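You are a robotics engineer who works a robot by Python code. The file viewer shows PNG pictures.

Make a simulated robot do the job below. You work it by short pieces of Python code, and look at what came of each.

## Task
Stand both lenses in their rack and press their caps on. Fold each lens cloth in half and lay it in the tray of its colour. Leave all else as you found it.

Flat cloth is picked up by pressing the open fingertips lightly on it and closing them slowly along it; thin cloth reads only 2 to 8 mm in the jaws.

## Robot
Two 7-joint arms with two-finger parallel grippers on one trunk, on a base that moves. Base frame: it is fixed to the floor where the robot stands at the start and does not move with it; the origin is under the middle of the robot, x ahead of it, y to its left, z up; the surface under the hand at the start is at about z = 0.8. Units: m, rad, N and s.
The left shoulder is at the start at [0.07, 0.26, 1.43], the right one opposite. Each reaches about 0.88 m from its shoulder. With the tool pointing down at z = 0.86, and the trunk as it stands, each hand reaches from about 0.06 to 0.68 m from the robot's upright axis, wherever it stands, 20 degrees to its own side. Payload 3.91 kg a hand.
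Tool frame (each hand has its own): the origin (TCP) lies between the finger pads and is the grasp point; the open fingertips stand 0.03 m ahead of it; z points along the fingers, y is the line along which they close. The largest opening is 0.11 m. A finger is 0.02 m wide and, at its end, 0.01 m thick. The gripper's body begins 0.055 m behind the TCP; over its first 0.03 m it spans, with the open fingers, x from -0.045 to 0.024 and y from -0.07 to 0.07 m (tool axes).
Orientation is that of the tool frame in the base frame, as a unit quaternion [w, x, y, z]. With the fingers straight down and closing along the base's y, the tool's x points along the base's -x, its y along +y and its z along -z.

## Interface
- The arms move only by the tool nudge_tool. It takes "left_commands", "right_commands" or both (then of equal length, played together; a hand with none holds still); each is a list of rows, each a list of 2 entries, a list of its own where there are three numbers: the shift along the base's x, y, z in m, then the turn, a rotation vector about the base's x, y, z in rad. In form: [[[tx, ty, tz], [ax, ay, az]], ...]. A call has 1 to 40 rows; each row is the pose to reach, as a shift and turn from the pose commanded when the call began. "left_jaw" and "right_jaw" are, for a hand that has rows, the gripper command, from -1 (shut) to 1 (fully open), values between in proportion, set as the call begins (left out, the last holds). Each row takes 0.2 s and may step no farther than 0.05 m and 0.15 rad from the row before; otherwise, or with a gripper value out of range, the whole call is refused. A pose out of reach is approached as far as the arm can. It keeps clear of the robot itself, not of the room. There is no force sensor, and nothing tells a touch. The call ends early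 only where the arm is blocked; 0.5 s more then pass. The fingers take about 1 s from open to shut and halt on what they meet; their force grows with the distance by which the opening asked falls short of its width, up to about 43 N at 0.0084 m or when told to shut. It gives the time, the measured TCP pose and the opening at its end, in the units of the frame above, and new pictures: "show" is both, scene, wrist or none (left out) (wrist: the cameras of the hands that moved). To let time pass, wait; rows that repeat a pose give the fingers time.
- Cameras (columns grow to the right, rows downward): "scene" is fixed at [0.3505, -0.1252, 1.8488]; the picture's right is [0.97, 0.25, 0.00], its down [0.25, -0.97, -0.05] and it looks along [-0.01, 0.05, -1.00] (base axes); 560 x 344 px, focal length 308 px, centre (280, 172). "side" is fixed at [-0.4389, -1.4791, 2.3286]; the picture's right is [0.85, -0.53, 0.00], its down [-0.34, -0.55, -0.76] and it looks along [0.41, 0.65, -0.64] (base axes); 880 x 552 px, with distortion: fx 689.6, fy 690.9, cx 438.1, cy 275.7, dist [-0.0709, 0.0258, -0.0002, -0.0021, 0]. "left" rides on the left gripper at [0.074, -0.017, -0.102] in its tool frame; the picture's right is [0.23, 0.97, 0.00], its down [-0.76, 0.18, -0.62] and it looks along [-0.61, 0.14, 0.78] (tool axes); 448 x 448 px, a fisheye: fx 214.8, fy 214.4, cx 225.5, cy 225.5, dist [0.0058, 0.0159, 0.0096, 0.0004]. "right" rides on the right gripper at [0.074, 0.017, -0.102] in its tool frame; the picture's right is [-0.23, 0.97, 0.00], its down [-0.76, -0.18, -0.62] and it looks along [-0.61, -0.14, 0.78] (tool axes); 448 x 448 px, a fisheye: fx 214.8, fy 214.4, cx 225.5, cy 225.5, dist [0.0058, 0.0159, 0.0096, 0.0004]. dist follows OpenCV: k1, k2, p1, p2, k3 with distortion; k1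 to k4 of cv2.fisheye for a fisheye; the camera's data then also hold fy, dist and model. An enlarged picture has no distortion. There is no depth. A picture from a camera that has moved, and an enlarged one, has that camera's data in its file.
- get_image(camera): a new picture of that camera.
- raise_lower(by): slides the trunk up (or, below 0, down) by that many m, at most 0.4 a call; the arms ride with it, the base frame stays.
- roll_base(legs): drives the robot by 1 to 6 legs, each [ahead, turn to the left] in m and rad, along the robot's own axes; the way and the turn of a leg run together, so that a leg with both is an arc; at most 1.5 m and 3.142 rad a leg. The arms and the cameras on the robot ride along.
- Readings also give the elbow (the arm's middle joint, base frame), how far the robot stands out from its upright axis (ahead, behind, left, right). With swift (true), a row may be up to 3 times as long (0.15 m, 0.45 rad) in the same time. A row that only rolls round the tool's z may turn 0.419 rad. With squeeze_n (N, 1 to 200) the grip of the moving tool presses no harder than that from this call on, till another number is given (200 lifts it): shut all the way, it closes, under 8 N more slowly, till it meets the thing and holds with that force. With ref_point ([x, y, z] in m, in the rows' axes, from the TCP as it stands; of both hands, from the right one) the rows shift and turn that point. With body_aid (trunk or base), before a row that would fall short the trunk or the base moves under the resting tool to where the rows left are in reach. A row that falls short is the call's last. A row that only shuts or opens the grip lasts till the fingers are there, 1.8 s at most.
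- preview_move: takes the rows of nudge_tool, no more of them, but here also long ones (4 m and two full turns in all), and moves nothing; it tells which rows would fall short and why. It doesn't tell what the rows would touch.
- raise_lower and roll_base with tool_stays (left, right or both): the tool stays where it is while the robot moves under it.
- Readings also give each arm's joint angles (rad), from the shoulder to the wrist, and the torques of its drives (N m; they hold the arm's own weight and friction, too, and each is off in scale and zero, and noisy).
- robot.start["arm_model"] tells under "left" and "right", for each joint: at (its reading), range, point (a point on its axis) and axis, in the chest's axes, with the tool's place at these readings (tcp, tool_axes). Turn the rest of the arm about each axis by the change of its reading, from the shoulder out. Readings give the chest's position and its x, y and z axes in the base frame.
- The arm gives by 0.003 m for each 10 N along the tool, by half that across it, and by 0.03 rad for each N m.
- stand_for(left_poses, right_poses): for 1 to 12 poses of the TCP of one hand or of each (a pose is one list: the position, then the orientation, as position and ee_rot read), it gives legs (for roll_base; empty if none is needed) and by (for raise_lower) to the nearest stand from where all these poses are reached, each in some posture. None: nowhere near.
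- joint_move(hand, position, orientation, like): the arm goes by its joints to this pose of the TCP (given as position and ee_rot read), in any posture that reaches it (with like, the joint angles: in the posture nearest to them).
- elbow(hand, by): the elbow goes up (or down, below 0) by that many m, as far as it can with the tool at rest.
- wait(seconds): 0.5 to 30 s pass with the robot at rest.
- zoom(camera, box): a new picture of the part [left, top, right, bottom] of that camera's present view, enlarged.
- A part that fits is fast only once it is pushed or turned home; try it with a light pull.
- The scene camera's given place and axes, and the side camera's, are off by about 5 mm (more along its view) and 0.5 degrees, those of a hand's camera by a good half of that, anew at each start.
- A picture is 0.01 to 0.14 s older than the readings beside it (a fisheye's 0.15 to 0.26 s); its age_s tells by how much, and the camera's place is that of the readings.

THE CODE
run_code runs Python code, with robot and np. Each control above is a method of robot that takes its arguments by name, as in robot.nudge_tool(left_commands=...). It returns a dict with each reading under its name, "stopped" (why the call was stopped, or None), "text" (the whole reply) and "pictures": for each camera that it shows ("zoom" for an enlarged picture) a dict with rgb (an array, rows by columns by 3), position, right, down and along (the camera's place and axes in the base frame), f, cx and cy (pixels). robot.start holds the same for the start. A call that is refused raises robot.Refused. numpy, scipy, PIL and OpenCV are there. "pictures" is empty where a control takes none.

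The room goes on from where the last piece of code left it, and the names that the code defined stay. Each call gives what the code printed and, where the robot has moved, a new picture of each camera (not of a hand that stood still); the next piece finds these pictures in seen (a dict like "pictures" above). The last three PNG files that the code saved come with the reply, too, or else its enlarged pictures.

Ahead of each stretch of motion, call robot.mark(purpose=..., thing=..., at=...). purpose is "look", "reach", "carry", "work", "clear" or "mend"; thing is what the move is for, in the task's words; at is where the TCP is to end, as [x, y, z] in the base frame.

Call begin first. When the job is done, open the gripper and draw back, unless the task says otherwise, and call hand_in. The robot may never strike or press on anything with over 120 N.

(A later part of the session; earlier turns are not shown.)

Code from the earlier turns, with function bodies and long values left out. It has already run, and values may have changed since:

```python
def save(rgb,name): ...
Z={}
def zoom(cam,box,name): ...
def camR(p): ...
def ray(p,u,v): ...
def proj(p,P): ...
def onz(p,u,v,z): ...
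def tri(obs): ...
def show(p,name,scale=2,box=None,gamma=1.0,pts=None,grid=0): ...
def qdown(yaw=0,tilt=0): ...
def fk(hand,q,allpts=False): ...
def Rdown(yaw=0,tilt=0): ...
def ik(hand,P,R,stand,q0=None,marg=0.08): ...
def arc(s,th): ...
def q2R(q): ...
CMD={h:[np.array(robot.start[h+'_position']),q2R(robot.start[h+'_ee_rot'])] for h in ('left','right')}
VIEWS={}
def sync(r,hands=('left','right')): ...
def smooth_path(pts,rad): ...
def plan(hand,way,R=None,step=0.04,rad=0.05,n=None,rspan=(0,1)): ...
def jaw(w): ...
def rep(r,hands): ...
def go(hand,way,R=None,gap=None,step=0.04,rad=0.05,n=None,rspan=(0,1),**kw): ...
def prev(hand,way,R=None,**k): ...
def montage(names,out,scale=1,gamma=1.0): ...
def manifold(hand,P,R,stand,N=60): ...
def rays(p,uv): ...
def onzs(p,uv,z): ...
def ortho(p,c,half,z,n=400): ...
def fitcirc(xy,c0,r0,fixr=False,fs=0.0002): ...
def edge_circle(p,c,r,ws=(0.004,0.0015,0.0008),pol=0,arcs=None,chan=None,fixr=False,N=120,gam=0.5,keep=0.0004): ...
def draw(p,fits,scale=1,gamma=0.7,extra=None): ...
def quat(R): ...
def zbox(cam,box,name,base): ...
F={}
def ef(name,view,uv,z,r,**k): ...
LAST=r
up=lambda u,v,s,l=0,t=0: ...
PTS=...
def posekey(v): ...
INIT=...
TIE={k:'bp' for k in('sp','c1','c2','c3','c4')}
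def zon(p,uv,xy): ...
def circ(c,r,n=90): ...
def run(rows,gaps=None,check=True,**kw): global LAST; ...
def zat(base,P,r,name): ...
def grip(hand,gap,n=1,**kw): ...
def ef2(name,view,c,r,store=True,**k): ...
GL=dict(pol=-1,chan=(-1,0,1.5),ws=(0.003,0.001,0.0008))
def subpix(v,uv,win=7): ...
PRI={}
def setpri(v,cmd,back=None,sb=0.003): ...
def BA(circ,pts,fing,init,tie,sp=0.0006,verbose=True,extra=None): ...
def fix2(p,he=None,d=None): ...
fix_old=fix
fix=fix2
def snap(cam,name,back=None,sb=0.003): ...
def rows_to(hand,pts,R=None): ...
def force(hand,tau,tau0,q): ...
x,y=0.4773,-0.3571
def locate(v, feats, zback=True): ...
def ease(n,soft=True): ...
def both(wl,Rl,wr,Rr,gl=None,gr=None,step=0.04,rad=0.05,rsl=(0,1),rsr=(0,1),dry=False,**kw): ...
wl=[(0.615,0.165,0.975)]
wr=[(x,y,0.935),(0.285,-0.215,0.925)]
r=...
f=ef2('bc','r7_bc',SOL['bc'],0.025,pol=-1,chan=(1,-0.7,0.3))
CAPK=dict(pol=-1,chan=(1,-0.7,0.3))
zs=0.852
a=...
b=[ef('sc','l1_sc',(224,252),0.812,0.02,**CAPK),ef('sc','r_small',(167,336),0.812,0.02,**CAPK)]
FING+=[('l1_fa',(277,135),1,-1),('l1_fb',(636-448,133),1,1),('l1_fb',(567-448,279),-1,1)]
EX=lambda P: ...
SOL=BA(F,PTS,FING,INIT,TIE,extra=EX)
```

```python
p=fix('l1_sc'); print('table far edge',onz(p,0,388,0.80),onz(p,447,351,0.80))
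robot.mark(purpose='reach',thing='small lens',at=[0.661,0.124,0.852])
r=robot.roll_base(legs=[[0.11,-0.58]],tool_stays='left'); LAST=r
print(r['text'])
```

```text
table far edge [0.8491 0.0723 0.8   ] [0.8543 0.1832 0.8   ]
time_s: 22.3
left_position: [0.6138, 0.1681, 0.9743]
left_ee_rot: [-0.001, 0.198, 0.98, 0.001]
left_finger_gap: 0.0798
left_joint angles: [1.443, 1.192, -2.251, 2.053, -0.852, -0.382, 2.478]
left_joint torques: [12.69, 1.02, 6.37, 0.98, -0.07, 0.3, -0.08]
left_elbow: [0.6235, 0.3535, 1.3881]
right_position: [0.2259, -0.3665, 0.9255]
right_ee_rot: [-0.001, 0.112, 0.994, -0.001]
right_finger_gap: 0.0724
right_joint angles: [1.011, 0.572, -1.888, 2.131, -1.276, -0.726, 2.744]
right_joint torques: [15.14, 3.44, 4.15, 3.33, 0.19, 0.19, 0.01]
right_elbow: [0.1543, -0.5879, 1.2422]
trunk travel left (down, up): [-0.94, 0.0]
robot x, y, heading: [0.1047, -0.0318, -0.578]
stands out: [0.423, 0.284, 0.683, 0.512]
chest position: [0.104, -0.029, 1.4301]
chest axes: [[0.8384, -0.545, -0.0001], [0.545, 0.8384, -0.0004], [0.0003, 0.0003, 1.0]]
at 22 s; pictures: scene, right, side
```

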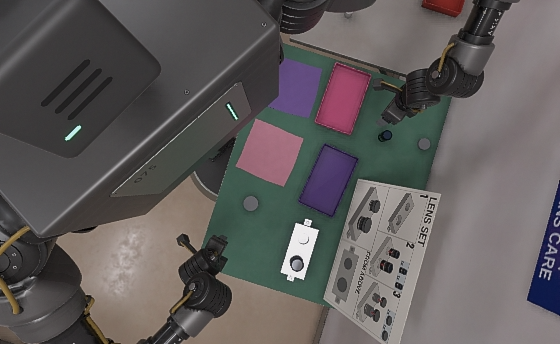

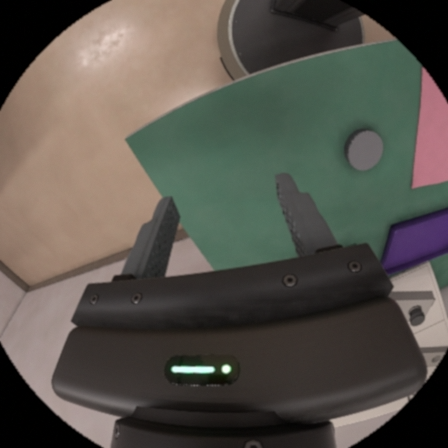

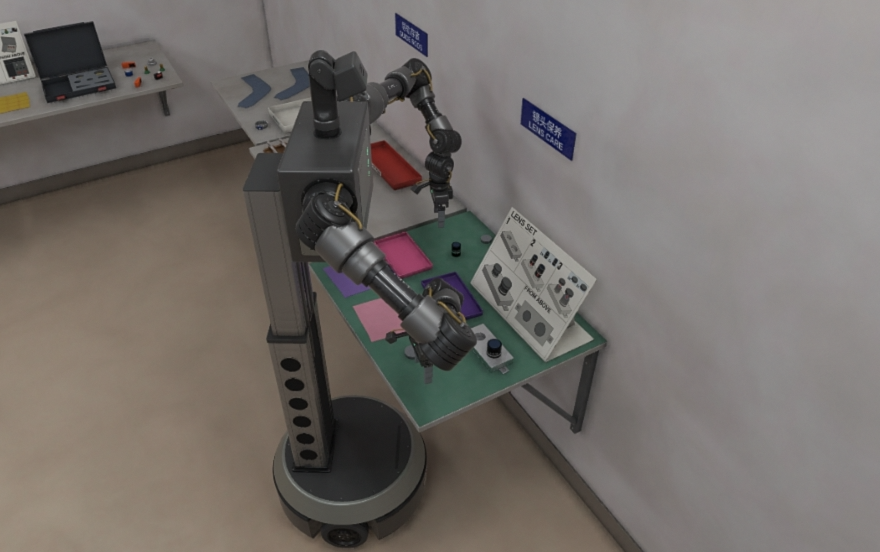

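```python
sync(LAST)
CMD['left'][1]=q2R(LAST['left_ee_rot'])
snap('left','l2'); zat('l2',SOL['sg'],0.028,'l2_sl')
f=ef2('sg','l2_sl',SOL['sg'],0.0131,**GL)
P,d=locate('l2',[('c','l2_sl',f,SOL['sg'])]); print(P,d)
CMD['left'][0]=(P+fix('l2')['tcp'])/2
sx,sy=SOL['sg'][:2]
rows=plan('left',[(sx,sy,0.905),(sx,sy,0.852),(sx,sy,0.92),(0.54,-0.03,0.93),(0.482,-0.278,0.92),(0.482,-0.278,0.855)],Rdown(-0.9),rad=0.01,step=0.045)
print(len(rows),robot.preview_move(left_commands=rows)['text'])
robot.mark(purpose='reach',thing='small lens',at=[float(sx),float(sy),0.852])
r=go('left',[(sx,sy,0.905),(sx,sy,0.852)],Rdown(-0.55),gap=0.064,step=0.03,rad=0.03,rspan=(0,0.7))
show(snap('left','l3',(0,0,1)),'l3',2); zat('l3',SOL['sg'],0.023,'l3_sl')
f=ef2('sg','l3_sl',SOL['sg'],0.0131,**GL)
P,d=locate('l3',[('c','l3_sl',f,SOL['sg'])]); print('tcp by lens',P,d,'lens-tcp',SOL['sg'][:3]-P)
```

```text
l2 tcp by camera [0.6166 0.1674 0.9737] err vs cmd mm [ 2.8 -0.7 -0.6] rot [ 0.0004 -0.0027 -0.0024]
sg l2_sl [0.6602 0.1245 0.8449] r 0.01305 rms 0.00004 120 120
[0.6142 0.168  0.9758] [-0.0003  0.      0.0016]
20 every row is in reach
left t 24.3 pos [0.6618 0.1235 0.8509] err(mm) [ 1.  -0.6 -1.1] rot err [-0.    -0.     0.001] gap 0.064 stopped None
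    q [1.1, 0.916, -2.103, 1.553, -0.649, -0.267, 2.187] tau [15.92, 4.89, 5.71, 0.8, -0.06, 0.19, -0.05]
l3 tcp by camera [0.6627 0.1238 0.8495] err vs cmd mm [ 1.8 -0.3 -2.5] rot [ 0.0006 -0.0008  0.0003]
sg l3_sl [0.6593 0.1228 0.8449] r 0.01300 rms 0.00004 120 120
tcp by lens [0.6623 0.1255 0.8522] [0.0008 0.0016 0.0011] lens-tcp [-0.0015 -0.0014 -0.0073]
at 24 s; pictures: scene, left, side, l3.png
```

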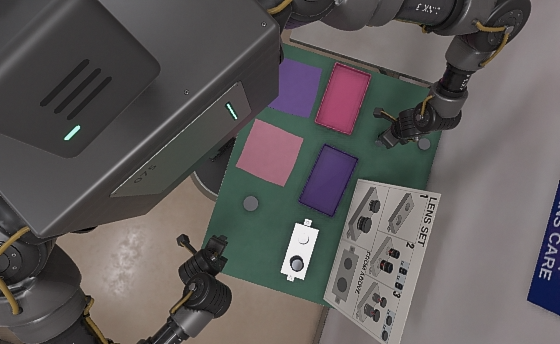

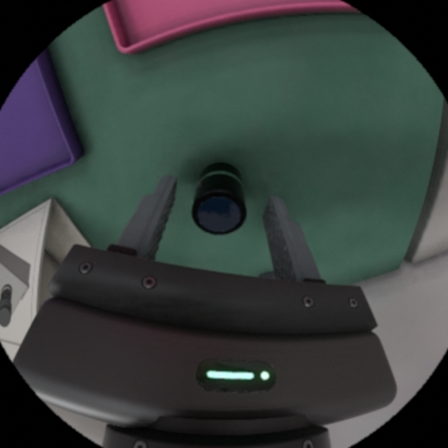

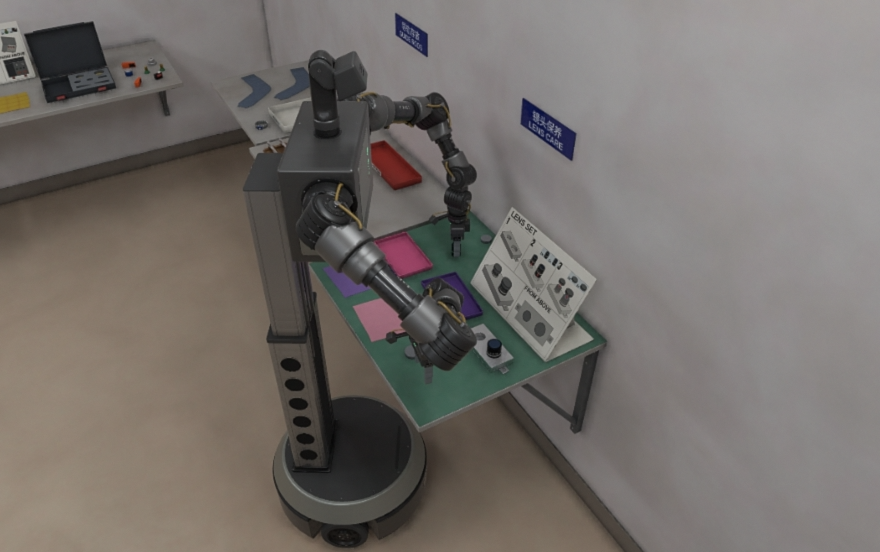

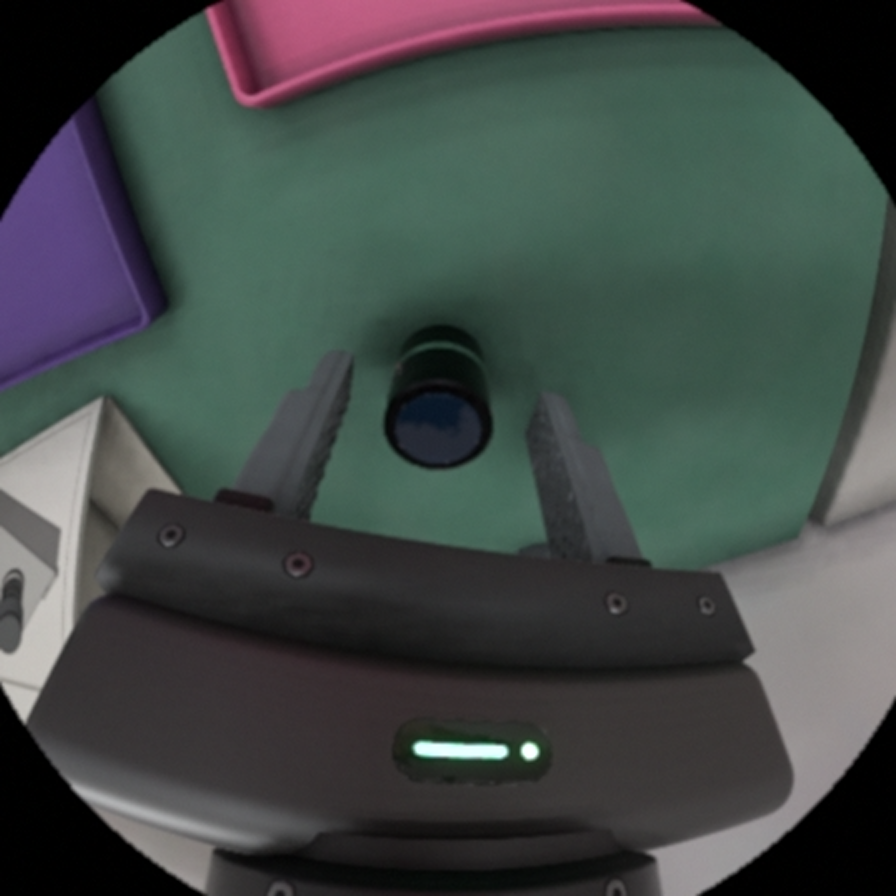

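```python
r=grip('left',0.0,squeeze_n=30)
if 0.029<r['left_finger_gap']<0.037:
    px,py=SOL['sp'][:2]
    robot.mark(purpose='carry',thing='small lens',at=[float(px),float(py),0.858])
    r=go('left',[(sx,sy,0.915),(0.545,-0.02,0.93),(px,py,0.92),(px,py,0.888)],Rdown(-0.9),step=0.04,rad=0.04,rspan=(0.1,0.8))
    show(snap('left','l4',(0,0,1)),'l4',2)
    for k in('c1','c2','c3','c4'): zat('l4',SOL[k],0.02,'l4_'+k)
    zat('l4',SOL['sp'],0.028,'l4_sp'); zat('l4',[px,py,0.881],0.023,'l4_sl'); zat('l4',[0.478,-0.357,0.862],0.03,'l4_bl')
    montage([draw(fix('l4_c%d'%i),[],extra=[proj(fix('l4_c%d'%i),SOL['c%d'%i])]) for i in (1,2,3,4)],'m1')
    f3=ef2('held2','l4_sl',[px,py,0.881],0.0131,**GL)
    p=fix('l4_sp'); montage([draw(p,[],extra=[proj(p,circ(SOL['sp'],SOL['sp'][3],40))]),draw(fix('l4_sl'),[f3]),'l4_bl'],'m2',1.3)
```

```text
left t 25.7 pos [0.6623 0.1233 0.8513] err(mm) [ 1.5 -0.8 -0.7] rot err [-0.002  0.001  0.001] gap 0.0326 stopped None
    q [1.1, 0.916, -2.103, 1.552, -0.651, -0.265, 2.185] tau [15.86, 4.62, 5.65, 0.24, -0.12, 0.27, -0.12]
left t 29.4 pos [ 0.4816 -0.2772  0.8876] err(mm) [-0.4  0.6 -0.4] rot err [0.003 0.001 0.002] gap 0.0325 stopped None
    q [1.162, -0.091, -1.995, 1.171, -1.066, -0.23, 2.539] tau [21.51, -4.63, 7.21, 0.32, -0.04, 0.26, -0.14]
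l4 tcp by camera [ 0.4841 -0.2781  0.8865] err vs cmd mm [ 2.1 -0.4 -1.5] rot [ 0.0003 -0.      0.0004]
held2 l4_sl [ 0.4821 -0.2775  0.881 ] r 0.01307 rms 0.00005 120 120
at 29 s; pictures: scene, left, side, l4.png, m1.png, m2.png
```

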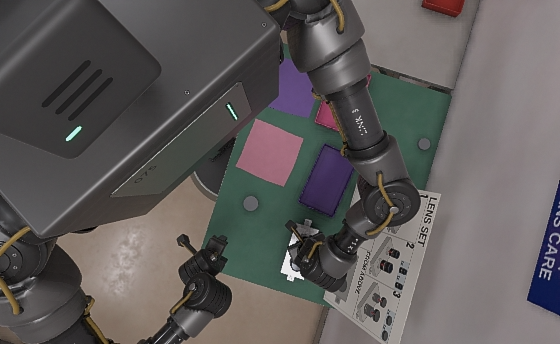

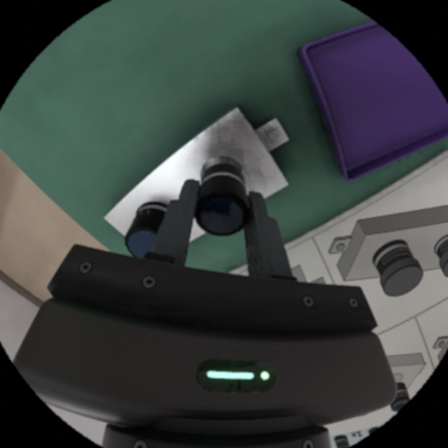

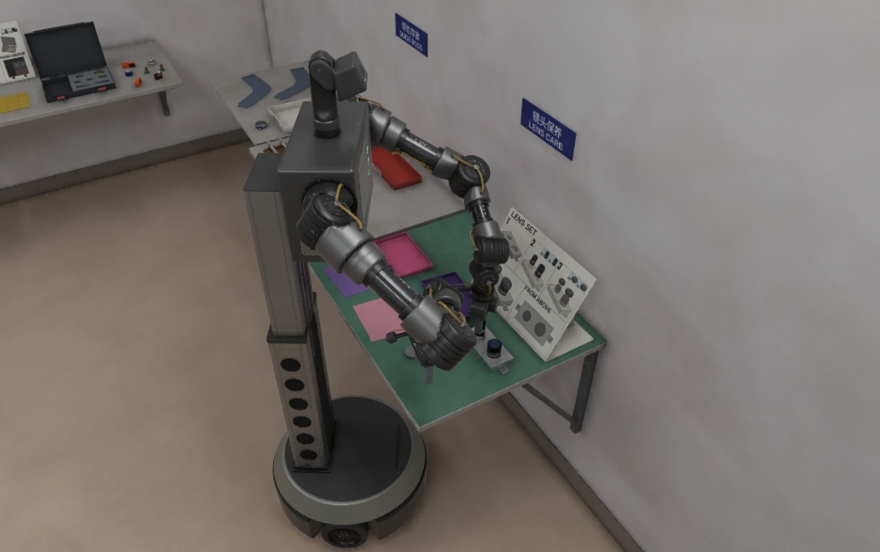

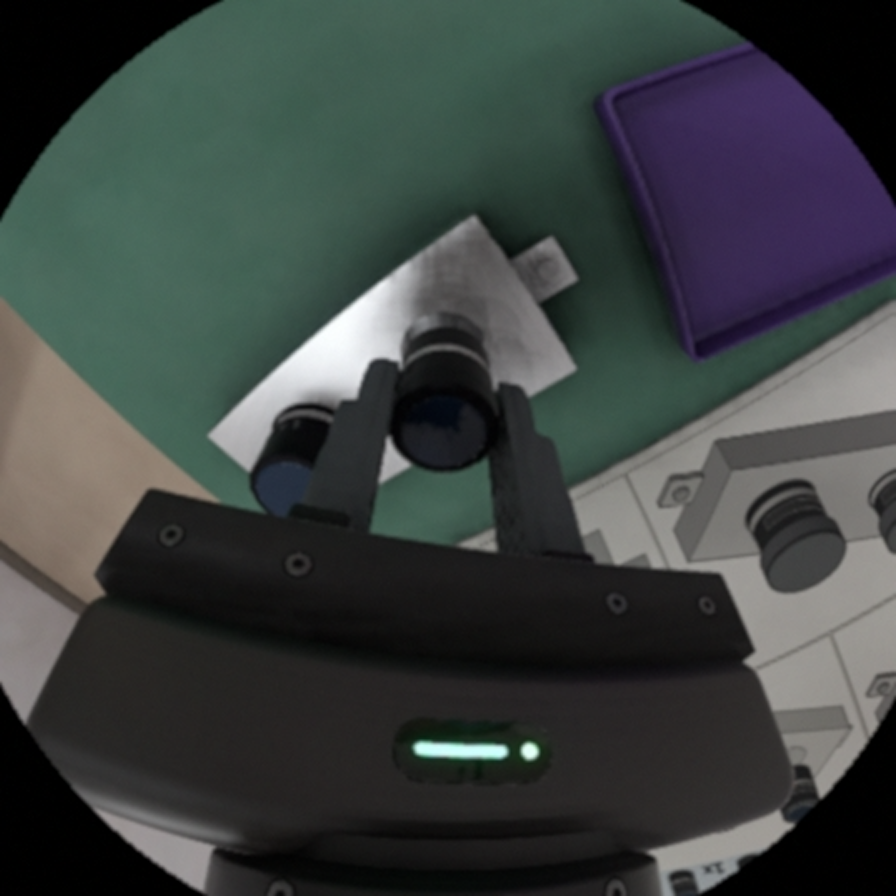

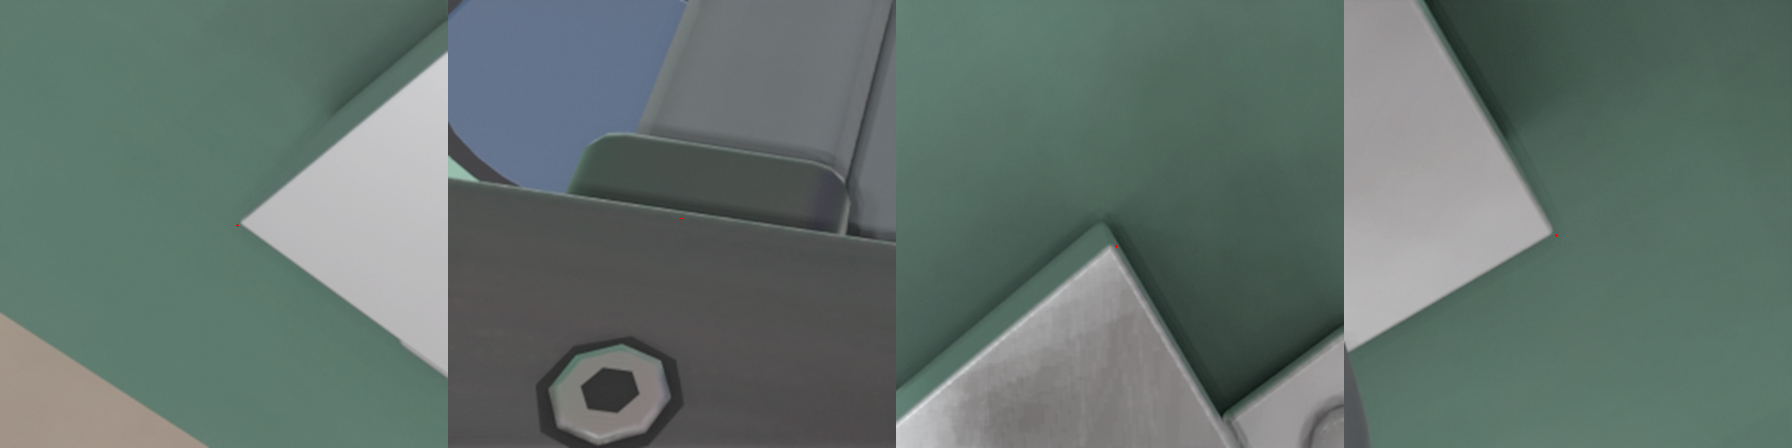

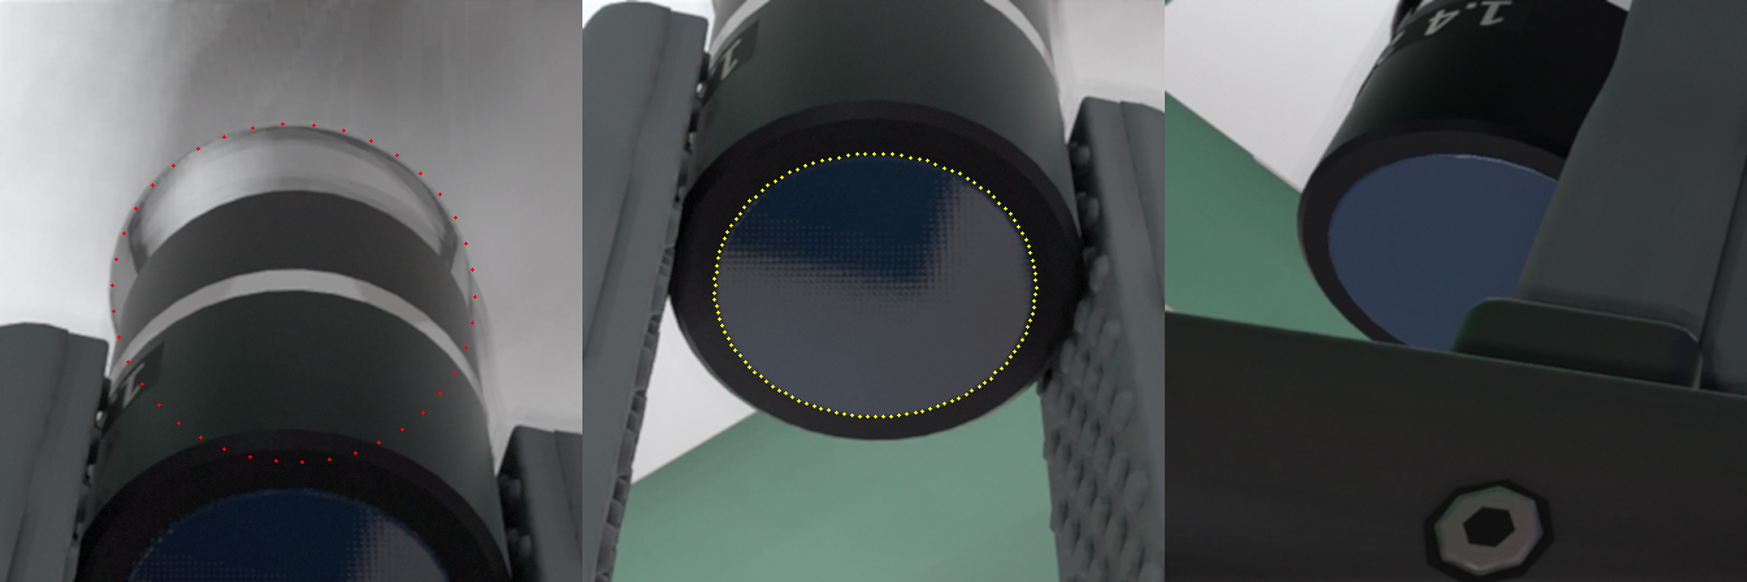

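```python
for k,uv in [('c1',(240,222)),('c3',(1113-896,244)),('c4',(1554-1344,234))]: PTS[(k,'l4_'+k)]=uv
tau0=LAST['left_joint torques']
r=run({'left':rows_to('left',[(px,py-0.0002,z) for z in (0.884,0.878,0.871,0.864,0.858,0.854,0.852,0.8515)])})
print('force on hand',force('left',r['left_joint torques'],tau0,r['left_joint angles']))
show(snap('left','l5',(0,0,1),0.008),'l5',2)
for k in('c1','c3','c4'): zat('l5',SOL[k],0.02,'l5_'+k)
zat('l5',[px,py,0.848],0.025,'l5_sl')
f3=ef2('sg2','l5_sl',fix('l5')['tcp']-[0,0,0.007],0.0131,**GL)
montage([draw(fix('l5_c%d'%i),[],extra=[proj(fix('l5_c%d'%i),SOL['c%d'%i])]) for i in (1,3,4)]+[draw(fix('l5_sl'),[f3])],'m1')
```

```text
left t 31.1 pos [ 0.4838 -0.2777  0.8578] err(mm) [1.8 0.3 6.3] rot err [0.001 0.002 0.   ] gap 0.0325 stopped None
    q [1.112, -0.127, -2.049, 1.042, -0.997, -0.197, 2.473] tau [15.25, -4.3, 5.06, -1.47, 0.86, -0.03, -0.15]
force on hand [-3.7  4.5 21.5]
l5 tcp by camera [ 0.4838 -0.2805  0.8573] err vs cmd mm [ 1.8 -2.5  5.8] rot [ 0.0009 -0.      0.0021]
sg2 l5_sl [ 0.4827 -0.2785  0.8475] r 0.01312 rms 0.00004 120 120
at 31 s; pictures: scene, left, side, l5.png, m1.png
```

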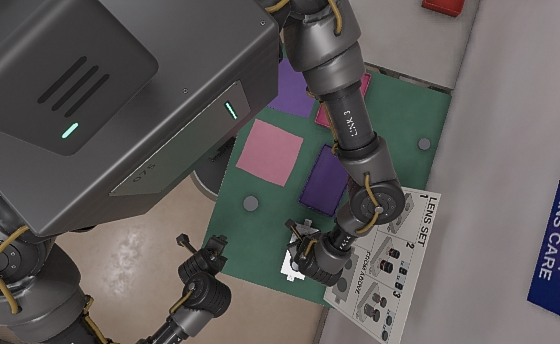

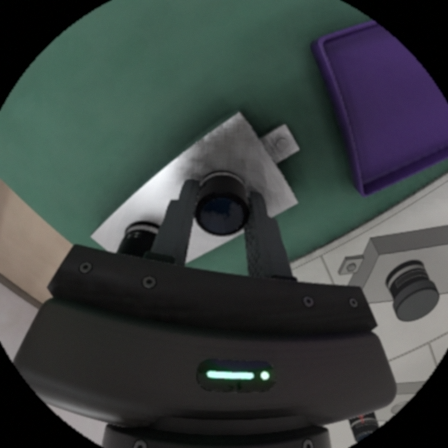

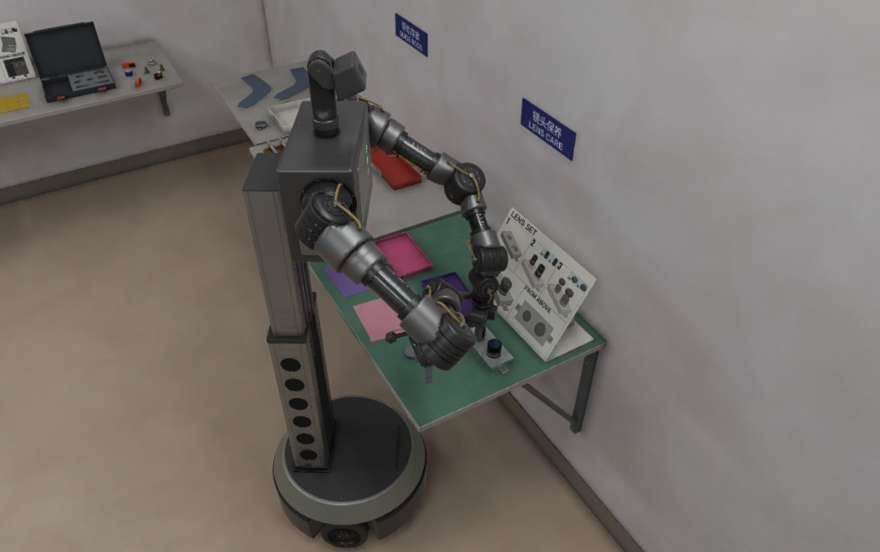

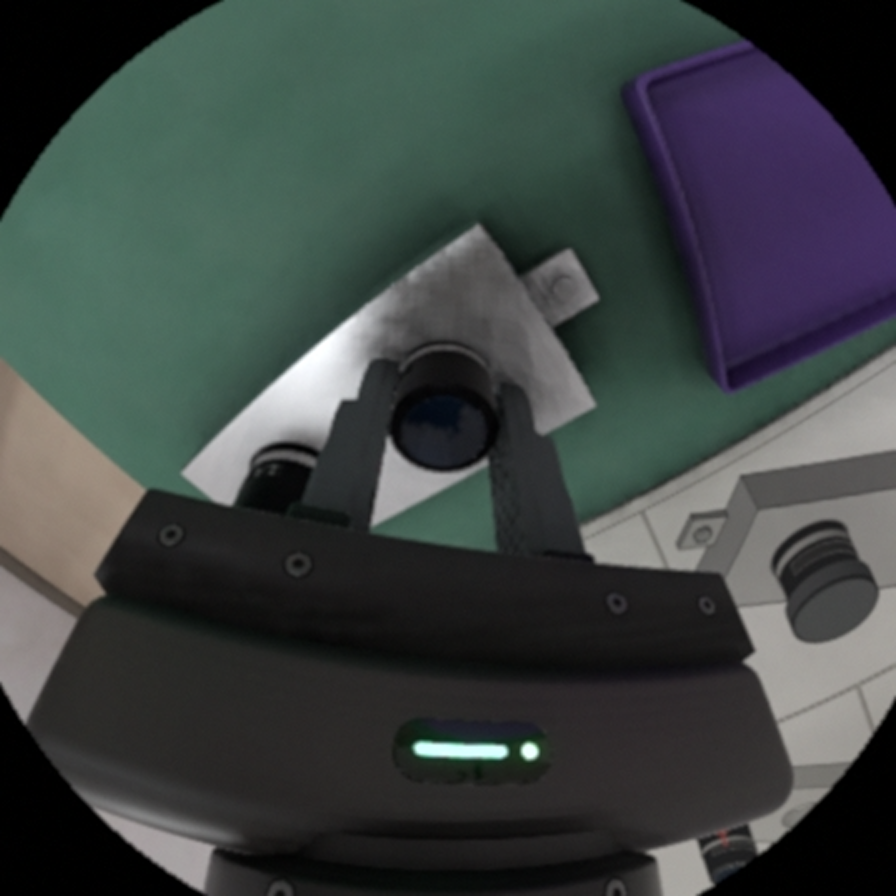

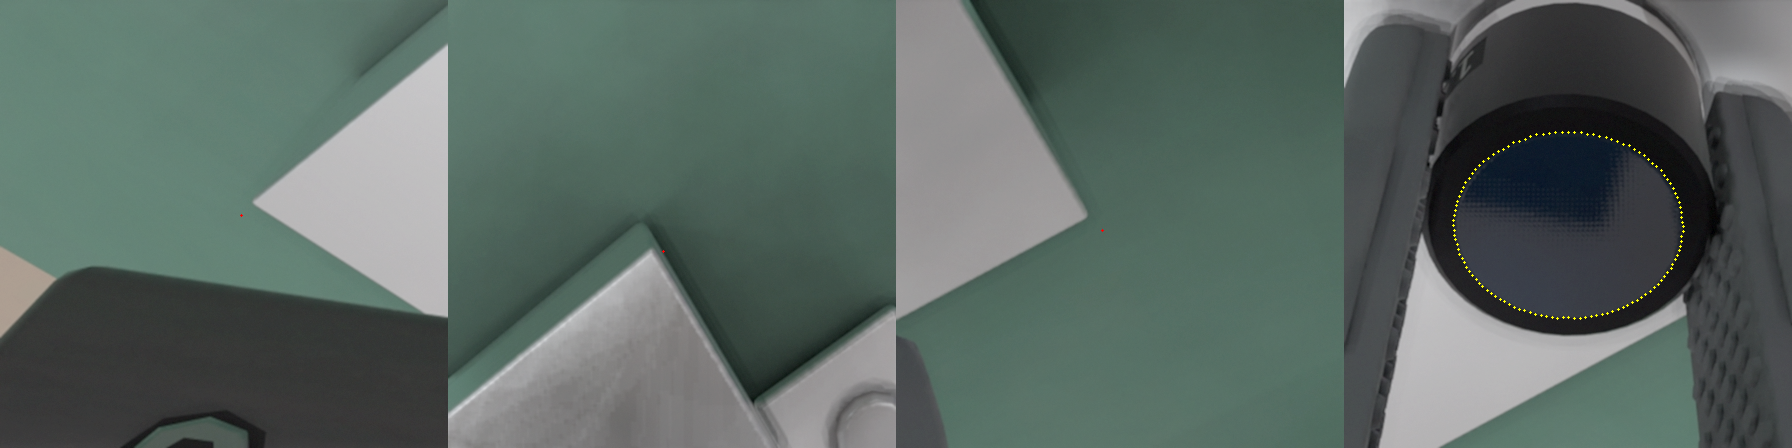

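```python
for k,uv in [('c1',(252,202)),('c3',(653-448,249)),('c4',(1088-896,216))]: PTS[(k,'l5_'+k)]=uv
Rc=Rdown(-0.05,0.15); cap=np.array([SOL['sc'][0],SOL['sc'][1],0.8055]); G=cap-0.027*Rc[:,2]; print(G)
way=[(px,py,0.925),(0.555,0.03,0.94),G+[-0.03,0,0.085],G+[-0.006,0,0.035]]
prev('left',way[:-1]+[G],Rc,rspan=(0.12,0.85))
robot.mark(purpose='clear',thing='small lens',at=[float(px),float(py),0.925])
r=run({'left':rows_to('left',[(px,py-0.0002,z) for z in (0.856,0.8575,0.858)])},{'left':0.064})
if r['left_finger_gap']>0.05:
    robot.mark(purpose='reach',thing='small cap',at=[float(v) for v in G])
    r=go('left',way,Rc,rad=0.04,rspan=(0.12,0.85))
    print(r['stands out'],r['left_elbow'])
    show(snap('left','l6',(-0.4,0,1)),'l6',2); zat('l6',SOL['sc'],0.03,'l6_sc')
    f=ef2('sc','l6_sc',SOL['sc'],0.0203,**CAPK)
    zoom('scene',[275,215,325,285],'sc_rack2')
    montage([draw(fix('l6_sc'),[f]),Z['sc_rack2']['rgb']],'m1',1.5)
```

```text
[0.7984 0.1369 0.8322]
every row is in reach
left t 32.0 pos [ 0.4833 -0.2773  0.8583] err(mm) [1.3 0.7 0.3] rot err [ 0.002 -0.001  0.   ] gap 0.0636 stopped None
    q [1.112, -0.124, -2.046, 1.056, -0.998, -0.206, 2.477] tau [21.15, -3.98, 6.54, -0.13, -0.02, 0.16, -0.08]
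left t 36.2 pos [0.7922 0.1371 0.867 ] err(mm) [-0.2  0.2 -0.2] rot err [-0.002 -0.002 -0.004] gap 0.0636 stopped None
    q [1.103, 0.89, -1.981, 1.199, -0.648, -0.136, 2.45] tau [18.19, 6.09, 6.19, -1.23, 0.11, 0.06, -0.01]
[0.527, 0.284, 0.612, 0.513] [0.6451, 0.2561, 1.3027]
l6 tcp by camera [0.7942 0.1376 0.8675] err vs cmd mm [1.9 0.7 0.3] rot [-0.0016 -0.005  -0.0046]
sc l6_sc [0.8008 0.1353 0.8099] r 0.02003 rms 0.00009 117 120
sc_rack2 (344, 560, 3) 1512.7 181.7 -211.3
at 36 s; pictures: scene, left, side, l6.png, sc_rack2.png, m1.png
```

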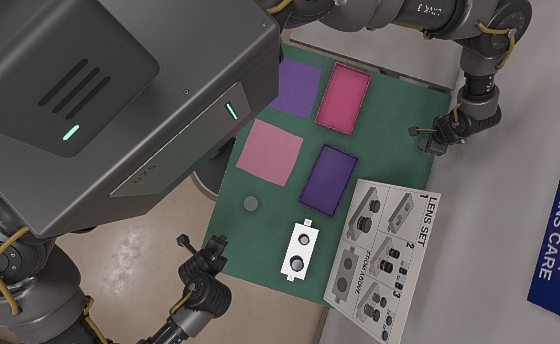

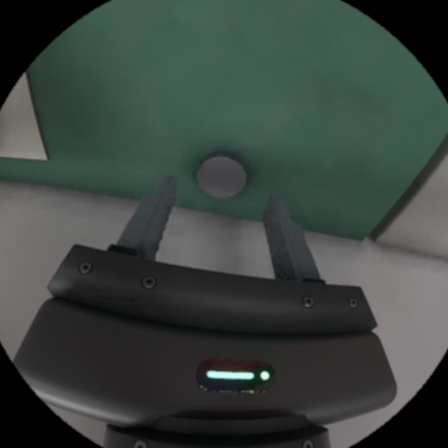

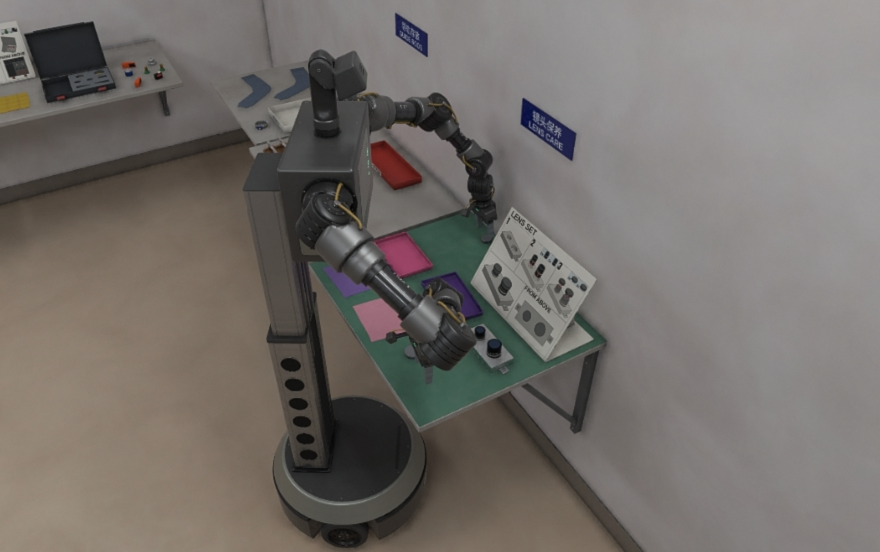

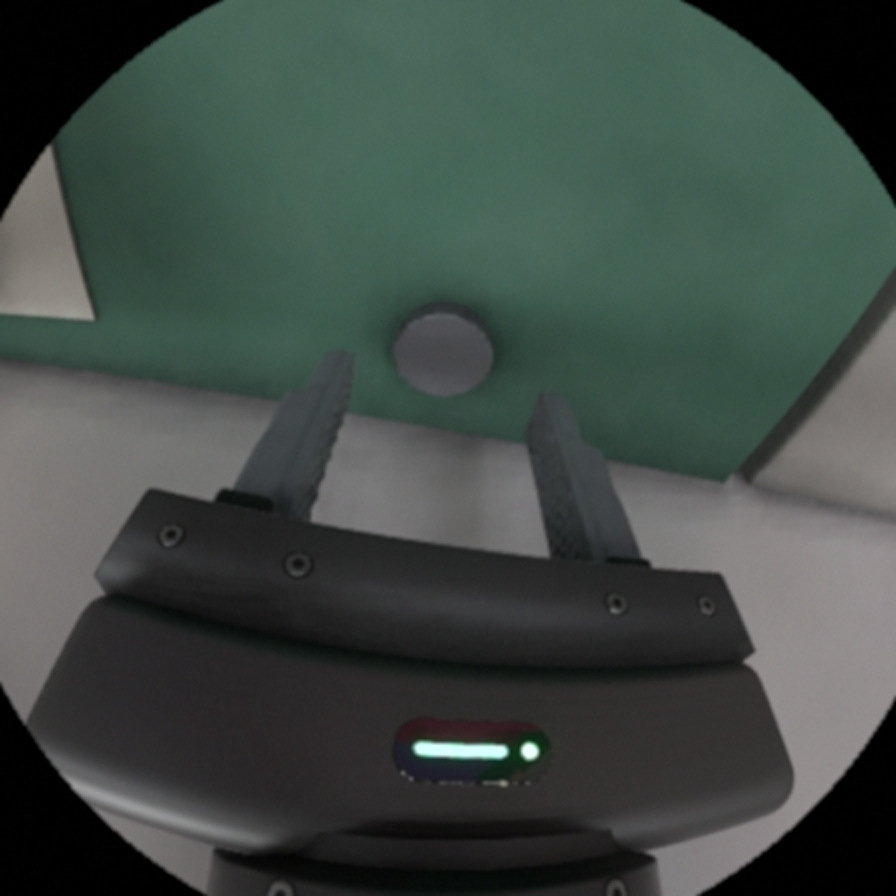

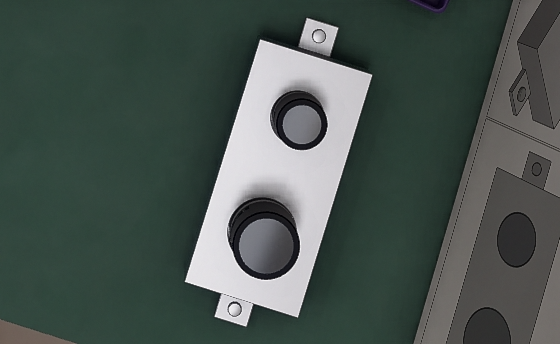

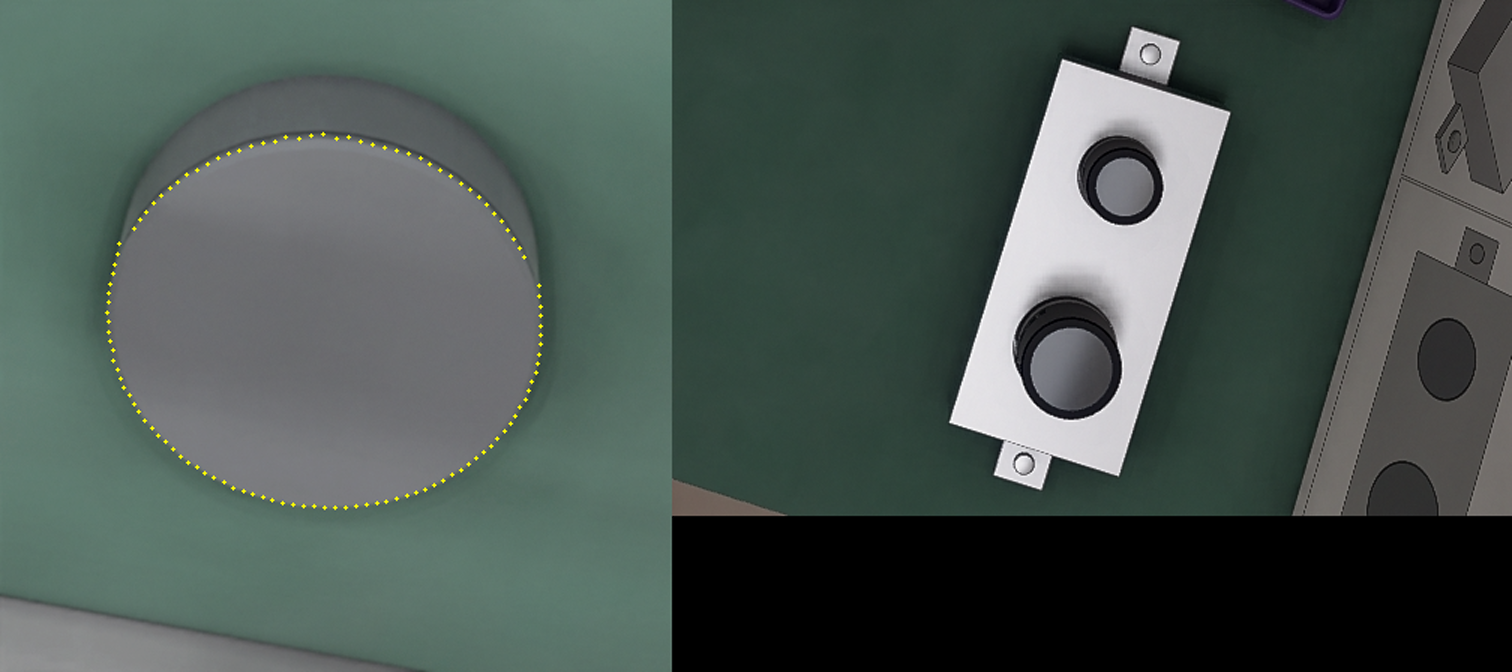

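```python
INIT.update(SOL); INIT['held2']=[0.482,-0.2775,0.881,0.0131]; INIT['sg2']=[0.482,-0.278,0.851,0.0131]
for k in F: F[k]['w']=0.25 if k[1] in('r_small','l_small') else 0.5 if k[1].startswith('r_') else 1
PRI[posekey('l5')]=((fix_old(VIEWS['l5'])['tcp']*0+np.array([0.483,-0.278,0.8578])-fix_old(VIEWS['l5'])['tcp']),np.array([0,0,1.]),0.003)
EX=lambda P:[(P('bg')[3]-P('bg2')[3])/0.00005,(P('held1')[3]-P('bg2')[3])/0.00005,(P('sc')[2]-P('bc')[2])/0.001,(P('held2')[3]-P('sg')[3])/0.00003,(P('sg2')[3]-P('sg')[3])/0.00003]
import time; t=time.time()
SOL=BA(F,PTS,FING,INIT,TIE,extra=EX); print(time.time()-t)
p=fix('l6_sc'); c=SOL['sc']; print('tcp',p['tcp'],'cmd',CMD['left'][0])
for z in (0.798,0.799,0.80):
    f=edge_circle(p,[c[0],c[1],z],c[3],pol=1,chan=(-1,2,-1),arcs=[(120,240)],ws=(0.0015,0.0008),fixr=True); print(z,f['c'][:2]-c[:2],f['rms'])
print('wall',onz(p,0,398,0.8),onz(p,270,447,0.8))
```

```text
tleft [0.001  0.0023 0.004 ] sd mm [0.6 0.4 1. ]
wleft [ 0.0081 -0.0041  0.0036] sd mm [2.1 2.  1.6]
tright [0.0017 0.0017 0.0029] sd mm [0.5 0.3 0.9]
wright [ 0.0001 -0.0016 -0.0029] sd mm [1.5 1.4 1.1]
fing [0.0097 0.0007 0.0298] sd mm [0.1 0.3 0.5]
bc [ 0.2815 -0.2104  0.8106  0.025 ] sd mm [0.7 0.7 1.4 0.1]
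bg [ 0.361  -0.3859  0.8559  0.018 ] sd mm [0.6 0.8 1.2 0.1]
bg2 [ 0.36   -0.3199  0.8559  0.018 ] sd mm [0.7 0.4 1.6 0.1]
bp [ 0.4782 -0.3574  0.8232  0.0233] sd mm [0.5 0.3 1.  0.1]
c1 [ 0.4365 -0.4024  0.8232] sd mm [0.5 0.4 1.4]
c2 [ 0.5159 -0.406   0.8232] sd mm [0.6 0.4 1.4]
c3 [ 0.4443 -0.2334  0.8232] sd mm [0.5 0.4 1.4]
c4 [ 0.5235 -0.2371  0.8232] sd mm [0.5 0.4 1.4]
held1 [ 0.4801 -0.3574  0.8949  0.018 ] sd mm [0.7 0.3 1.2 0.1]
held2 [ 0.4823 -0.2776  0.8813  0.0131] sd mm [0.7 0.5 1.3 0.1]
sc [0.8011 0.1354 0.8099 0.0202] sd mm [0.9 0.5 1.4 0.1]
sg [0.6603 0.1232 0.8448 0.0131] sd mm [0.7 0.4 1.2 0. ]
sg2 [ 0.4828 -0.2778  0.8506  0.0131] sd mm [0.6 0.5 1.2 0.1]
sp [ 0.4818 -0.2778  0.8232  0.0183] sd mm [0.5 0.3 1.4 0.1]
l5 dp vs prior mm [ 0.   0.1 -0.3] mrad [ 0.2 -0.1 -0.2]
l4 dp vs prior mm [ 0.  -0.   0.6] mrad [-0.2  0.2  0.5]
l dp vs prior mm [ 0.1  0.2 -0.1] mrad [0.5 0.1 0.2]
l2 dp vs prior mm [ 0.  -0.7  0.4] mrad [-0.7 -0.1 -0.2]
l1 dp vs prior mm [-1.4  0.6  0.8] mrad [-0.1  0.6 -0.7]
l3 dp vs prior mm [0.4 0.6 0.7] mrad [ 0.1  0.1 -0. ]
l6 dp vs prior mm [-0.4  0.1  1.2] mrad [0.1 0.2 0. ]
r7 dp vs prior mm [ 0.6 -0.4  0.9] mrad [ 0.1 -0.3 -0. ]
r3 dp vs prior mm [-0.6  0.2  0.1] mrad [ 0.  -1.3 -0.7]
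r4 dp vs prior mm [-0.  -0.1  0.4] mrad [-1.5  0.5  0.8]
r5 dp vs prior mm [0.7 0.  5.6] mrad [ 0.4 -0.2 -1.7]
r1 dp vs prior mm [ 0.   0.6 -0.4] mrad [2.4 1.1 1.2]
r dp vs prior mm [ 0.4 -0.4 -0.7] mrad [-0.8 -0.3  0.1]
{('bp', 'r_rack2'): 0.2, ('bp', 'r1_bp'): 0.08, ('sp', 'r1_sp'): 0.05, ('sp', 'r_rack2'): 0.19, ('bg', 'r_rack'): 0.18, ('bg', 'r1_bl'): 0.11, ('bp', 'r3_bp'): 0.1, ('bc', 'r3_bc'): 0.11, ('bg2', 'r3_bl'): 0.04, ('bg2', 'r4_bl'): 0.05, ('bc', 'r4_bc'): 0.07, ('sp', 'r5_sp'): 0.09, ('held1', 'r5_bl'): 0.04, ('bc', 'r7_bc'): 0.06, ('sg', 'l1_sl'): 0.03, ('sg', 'l_small'): 0.17, ('sg', 'r_small'): 0.21, ('sc', 'l1_sc'): 0.11, ('sc', 'r_small'): 0.3, ('sg', 'l2_sl'): 0.04, ('sg', 'l3_sl'): 0.03, ('held2', 'l4_sl'): 0.05, ('sg2', 'l5_sl'): 0.04, ('sc', 'l6_sc'): 0.09, ('c1', 'r_rack2'): 0.07, ('c1', 'r1_rack'): 0.06, ('c1', 'r3_bp'): 0.08, ('c2', 'r_rack2'): 0.14, ('c2', 'r1_rack'): 0.12, ('c2', 'r3_bp'): 0.19, ('c3', 'r_rack2'): 0.29, ('c3', 'r1_rack'): 0.01, ('c4', 'r_rack2'): 0.31, ('c4', 'r1_rack'): 0.09, ('c1', 'r5_c1'): 0.09, ('c2', 'r5_c2'): 0.07, ('c3', 'r5_c3'): 0.2, ('c4', 'r5_c4'): 0.19, ('c1', 'l4_c1'): 0.07, ('c3', 'l4_c3'): 0.03, ('c4', 'l4_c4'): 0.1, ('c1', 'l5_c1'): 0.05, ('c3', 'l5_c3'): 0.03, ('c4', 'l5_c4'): 0.05, ('f0', 'r2_fa'): 0.11, ('f1', 'r2_fa'): 0.13, ('f2', 'r2_fb'): 0.04, ('f3', 'r2_fb'): 0.18, ('f4', 'r4_fa'): 0.08, ('f5', 'r4_fa'): 0.09, ('f6', 'r4_fb'): 0.1, ('f7', 'r5_c2'): 0.06, ('f8', 'l1_fa'): 0.14, ('f9', 'l1_fb'): 0.13, ('f10', 'l1_fb'): 0.08}
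40.62110185623169
tcp [0.7923 0.1373 0.8684] cmd [0.7924 0.1369 0.8672]
0.798 [0.0004 0.0001] 3.56161874441499e-05
0.799 [-0.0001 -0.    ] 3.427518039518596e-05
0.8 [-0.0006 -0.0001] 5.0660269096620596e-05
wall [0.8495 0.105  0.8   ] [0.8518 0.1525 0.8   ]
at 36 s; pictures: none, as the robot has not moved
```

```python
cap=np.array([0.8011,0.1353,0.8050]); G=cap-0.027*Rc[:,2]; print(G)
r=go('left',[G],step=0.012,gap=0.058)
snap('left','l7',(0,0,1)); zat('l7',SOL['sc'],0.04,'l7_sc')
f=ef2('sc','l7_sc',SOL['sc'],0.0202,**CAPK)
P,d=locate('l7',[('c','l7_sc',f,SOL['sc'])]); print('tcp by cap',P,d,'cap top in tool',fix('l7')['Rt'].T@(SOL['sc'][:3]-P))
montage([draw(fix('l7_sc'),[f])],'m1',1.5)
```

```text
[0.7971 0.1355 0.8317]
left t 37.5 pos [0.7963 0.1371 0.8326] err(mm) [-0.8  1.6  0.9] rot err [-0.002 -0.002 -0.004] gap 0.0577 stopped None
    q [1.038, 0.803, -2.014, 1.038, -0.571, -0.065, 2.44] tau [18.47, 6.89, 5.75, -1.9, 0.18, 0.01, -0.15]
l7 tcp by camera [0.7987 0.1347 0.8302] err vs cmd mm [ 1.7 -0.8 -1.5] rot [-0.002  -0.0042 -0.0049]
sc l7_sc [0.8011 0.1364 0.8099] r 0.02018 rms 0.00012 114 120
tcp by cap [0.7973 0.1347 0.8315] [-0.    -0.001 -0.   ] cap top in tool [-0.0004  0.001   0.0219]
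at 37 s; pictures: scene, left, side, m1.png
```

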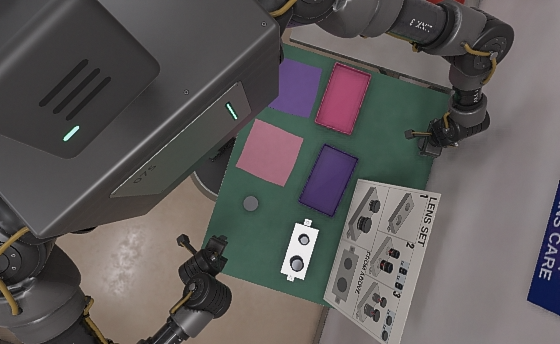

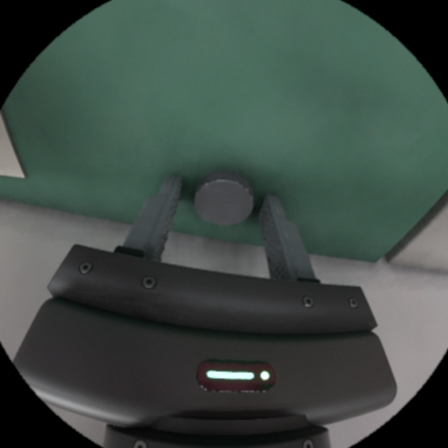

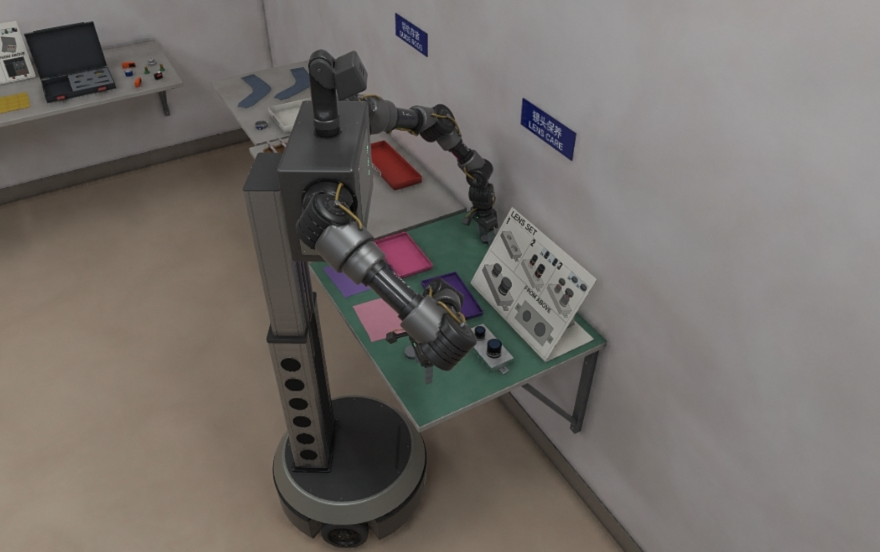

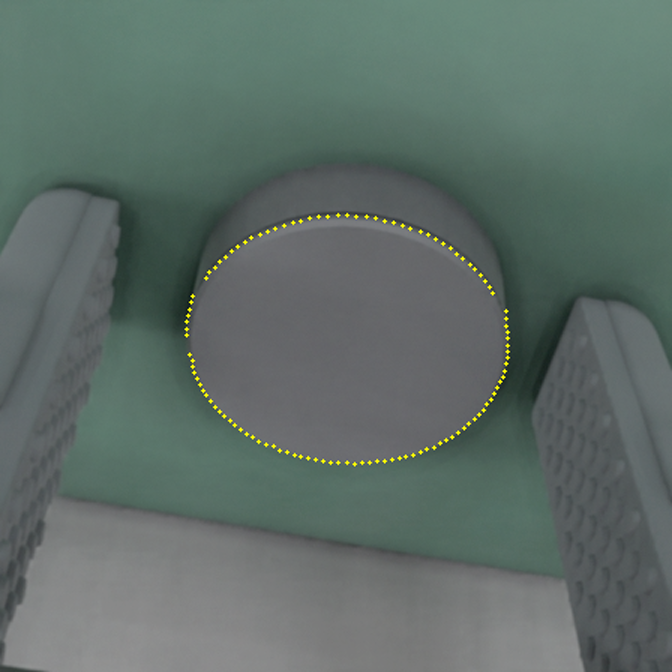

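```python
Rp=Rdown(-0.9,0.15); top=np.array([0.4826,-0.2778,0.8506+0.026]); H=top-0.0219*Rp[:,2]; print(H)
way=[G+[-0.008,0,0.06],(0.56,0.035,0.94),(H[0],H[1],0.935),H]
prev('left',way+[H-[0,0,0.04]],Rp,rspan=(0.12,0.8))
r=grip('left',0.0,squeeze_n=40)
if 0.036<r['left_finger_gap']<0.043:
    robot.mark(purpose='carry',thing='small cap',at=[float(H[0]),float(H[1]),0.874])
    r=go('left',way,Rp,rad=0.04,rspan=(0.12,0.8))
    show(snap('left','l8',(0,0,1)),'l8',2)
    for k in('c1','c3','c4'): zat('l8',SOL[k],0.02,'l8_'+k)
    zat('l8',top,0.028,'l8_sc'); zat('l8',SOL['sg2'],0.028,'l8_sl')
    f=ef2('held3','l8_sc',top,0.0202,**CAPK)
    montage([draw(fix('l8_c%d'%i),[],extra=[proj(fix('l8_c%d'%i),SOL['c%d'%i])]) for i in (1,3,4)],'m1')
    p=fix('l8_sl'); montage([draw(fix('l8_sc'),[f]),draw(p,[],extra=[proj(p,circ(SOL['sg2'],0.0131,40))])],'m2',1.8)
```

```text
[ 0.4806 -0.2752  0.8983]
every row is in reach
left t 38.5 pos [0.7967 0.1373 0.8322] err(mm) [-0.4  1.8  0.5] rot err [-0.002 -0.002 -0.004] gap 0.0389 stopped None
    q [1.037, 0.801, -2.014, 1.033, -0.571, -0.063, 2.438] tau [18.44, 5.87, 4.92, -1.86, 0.05, 0.06, -0.07]
left t 42.9 pos [ 0.481  -0.2749  0.8971] err(mm) [ 0.4  0.3 -1.2] rot err [-0.003 -0.004 -0.   ] gap 0.0389 stopped None
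    q [1.162, -0.021, -1.986, 1.367, -1.012, -0.457, 2.611] tau [21.59, -3.76, 7.54, 0.66, -0.05, 0.03, -0.07]
l8 tcp by camera [ 0.482  -0.2756  0.8966] err vs cmd mm [ 1.5 -0.4 -1.6] rot [-0.0039 -0.0058 -0.0011]
held3 l8_sc [ 0.4832 -0.2783  0.8766] r 0.02038 rms 0.00017 93 116
at 43 s; pictures: scene, left, side, l8.png, m1.png, m2.png
```

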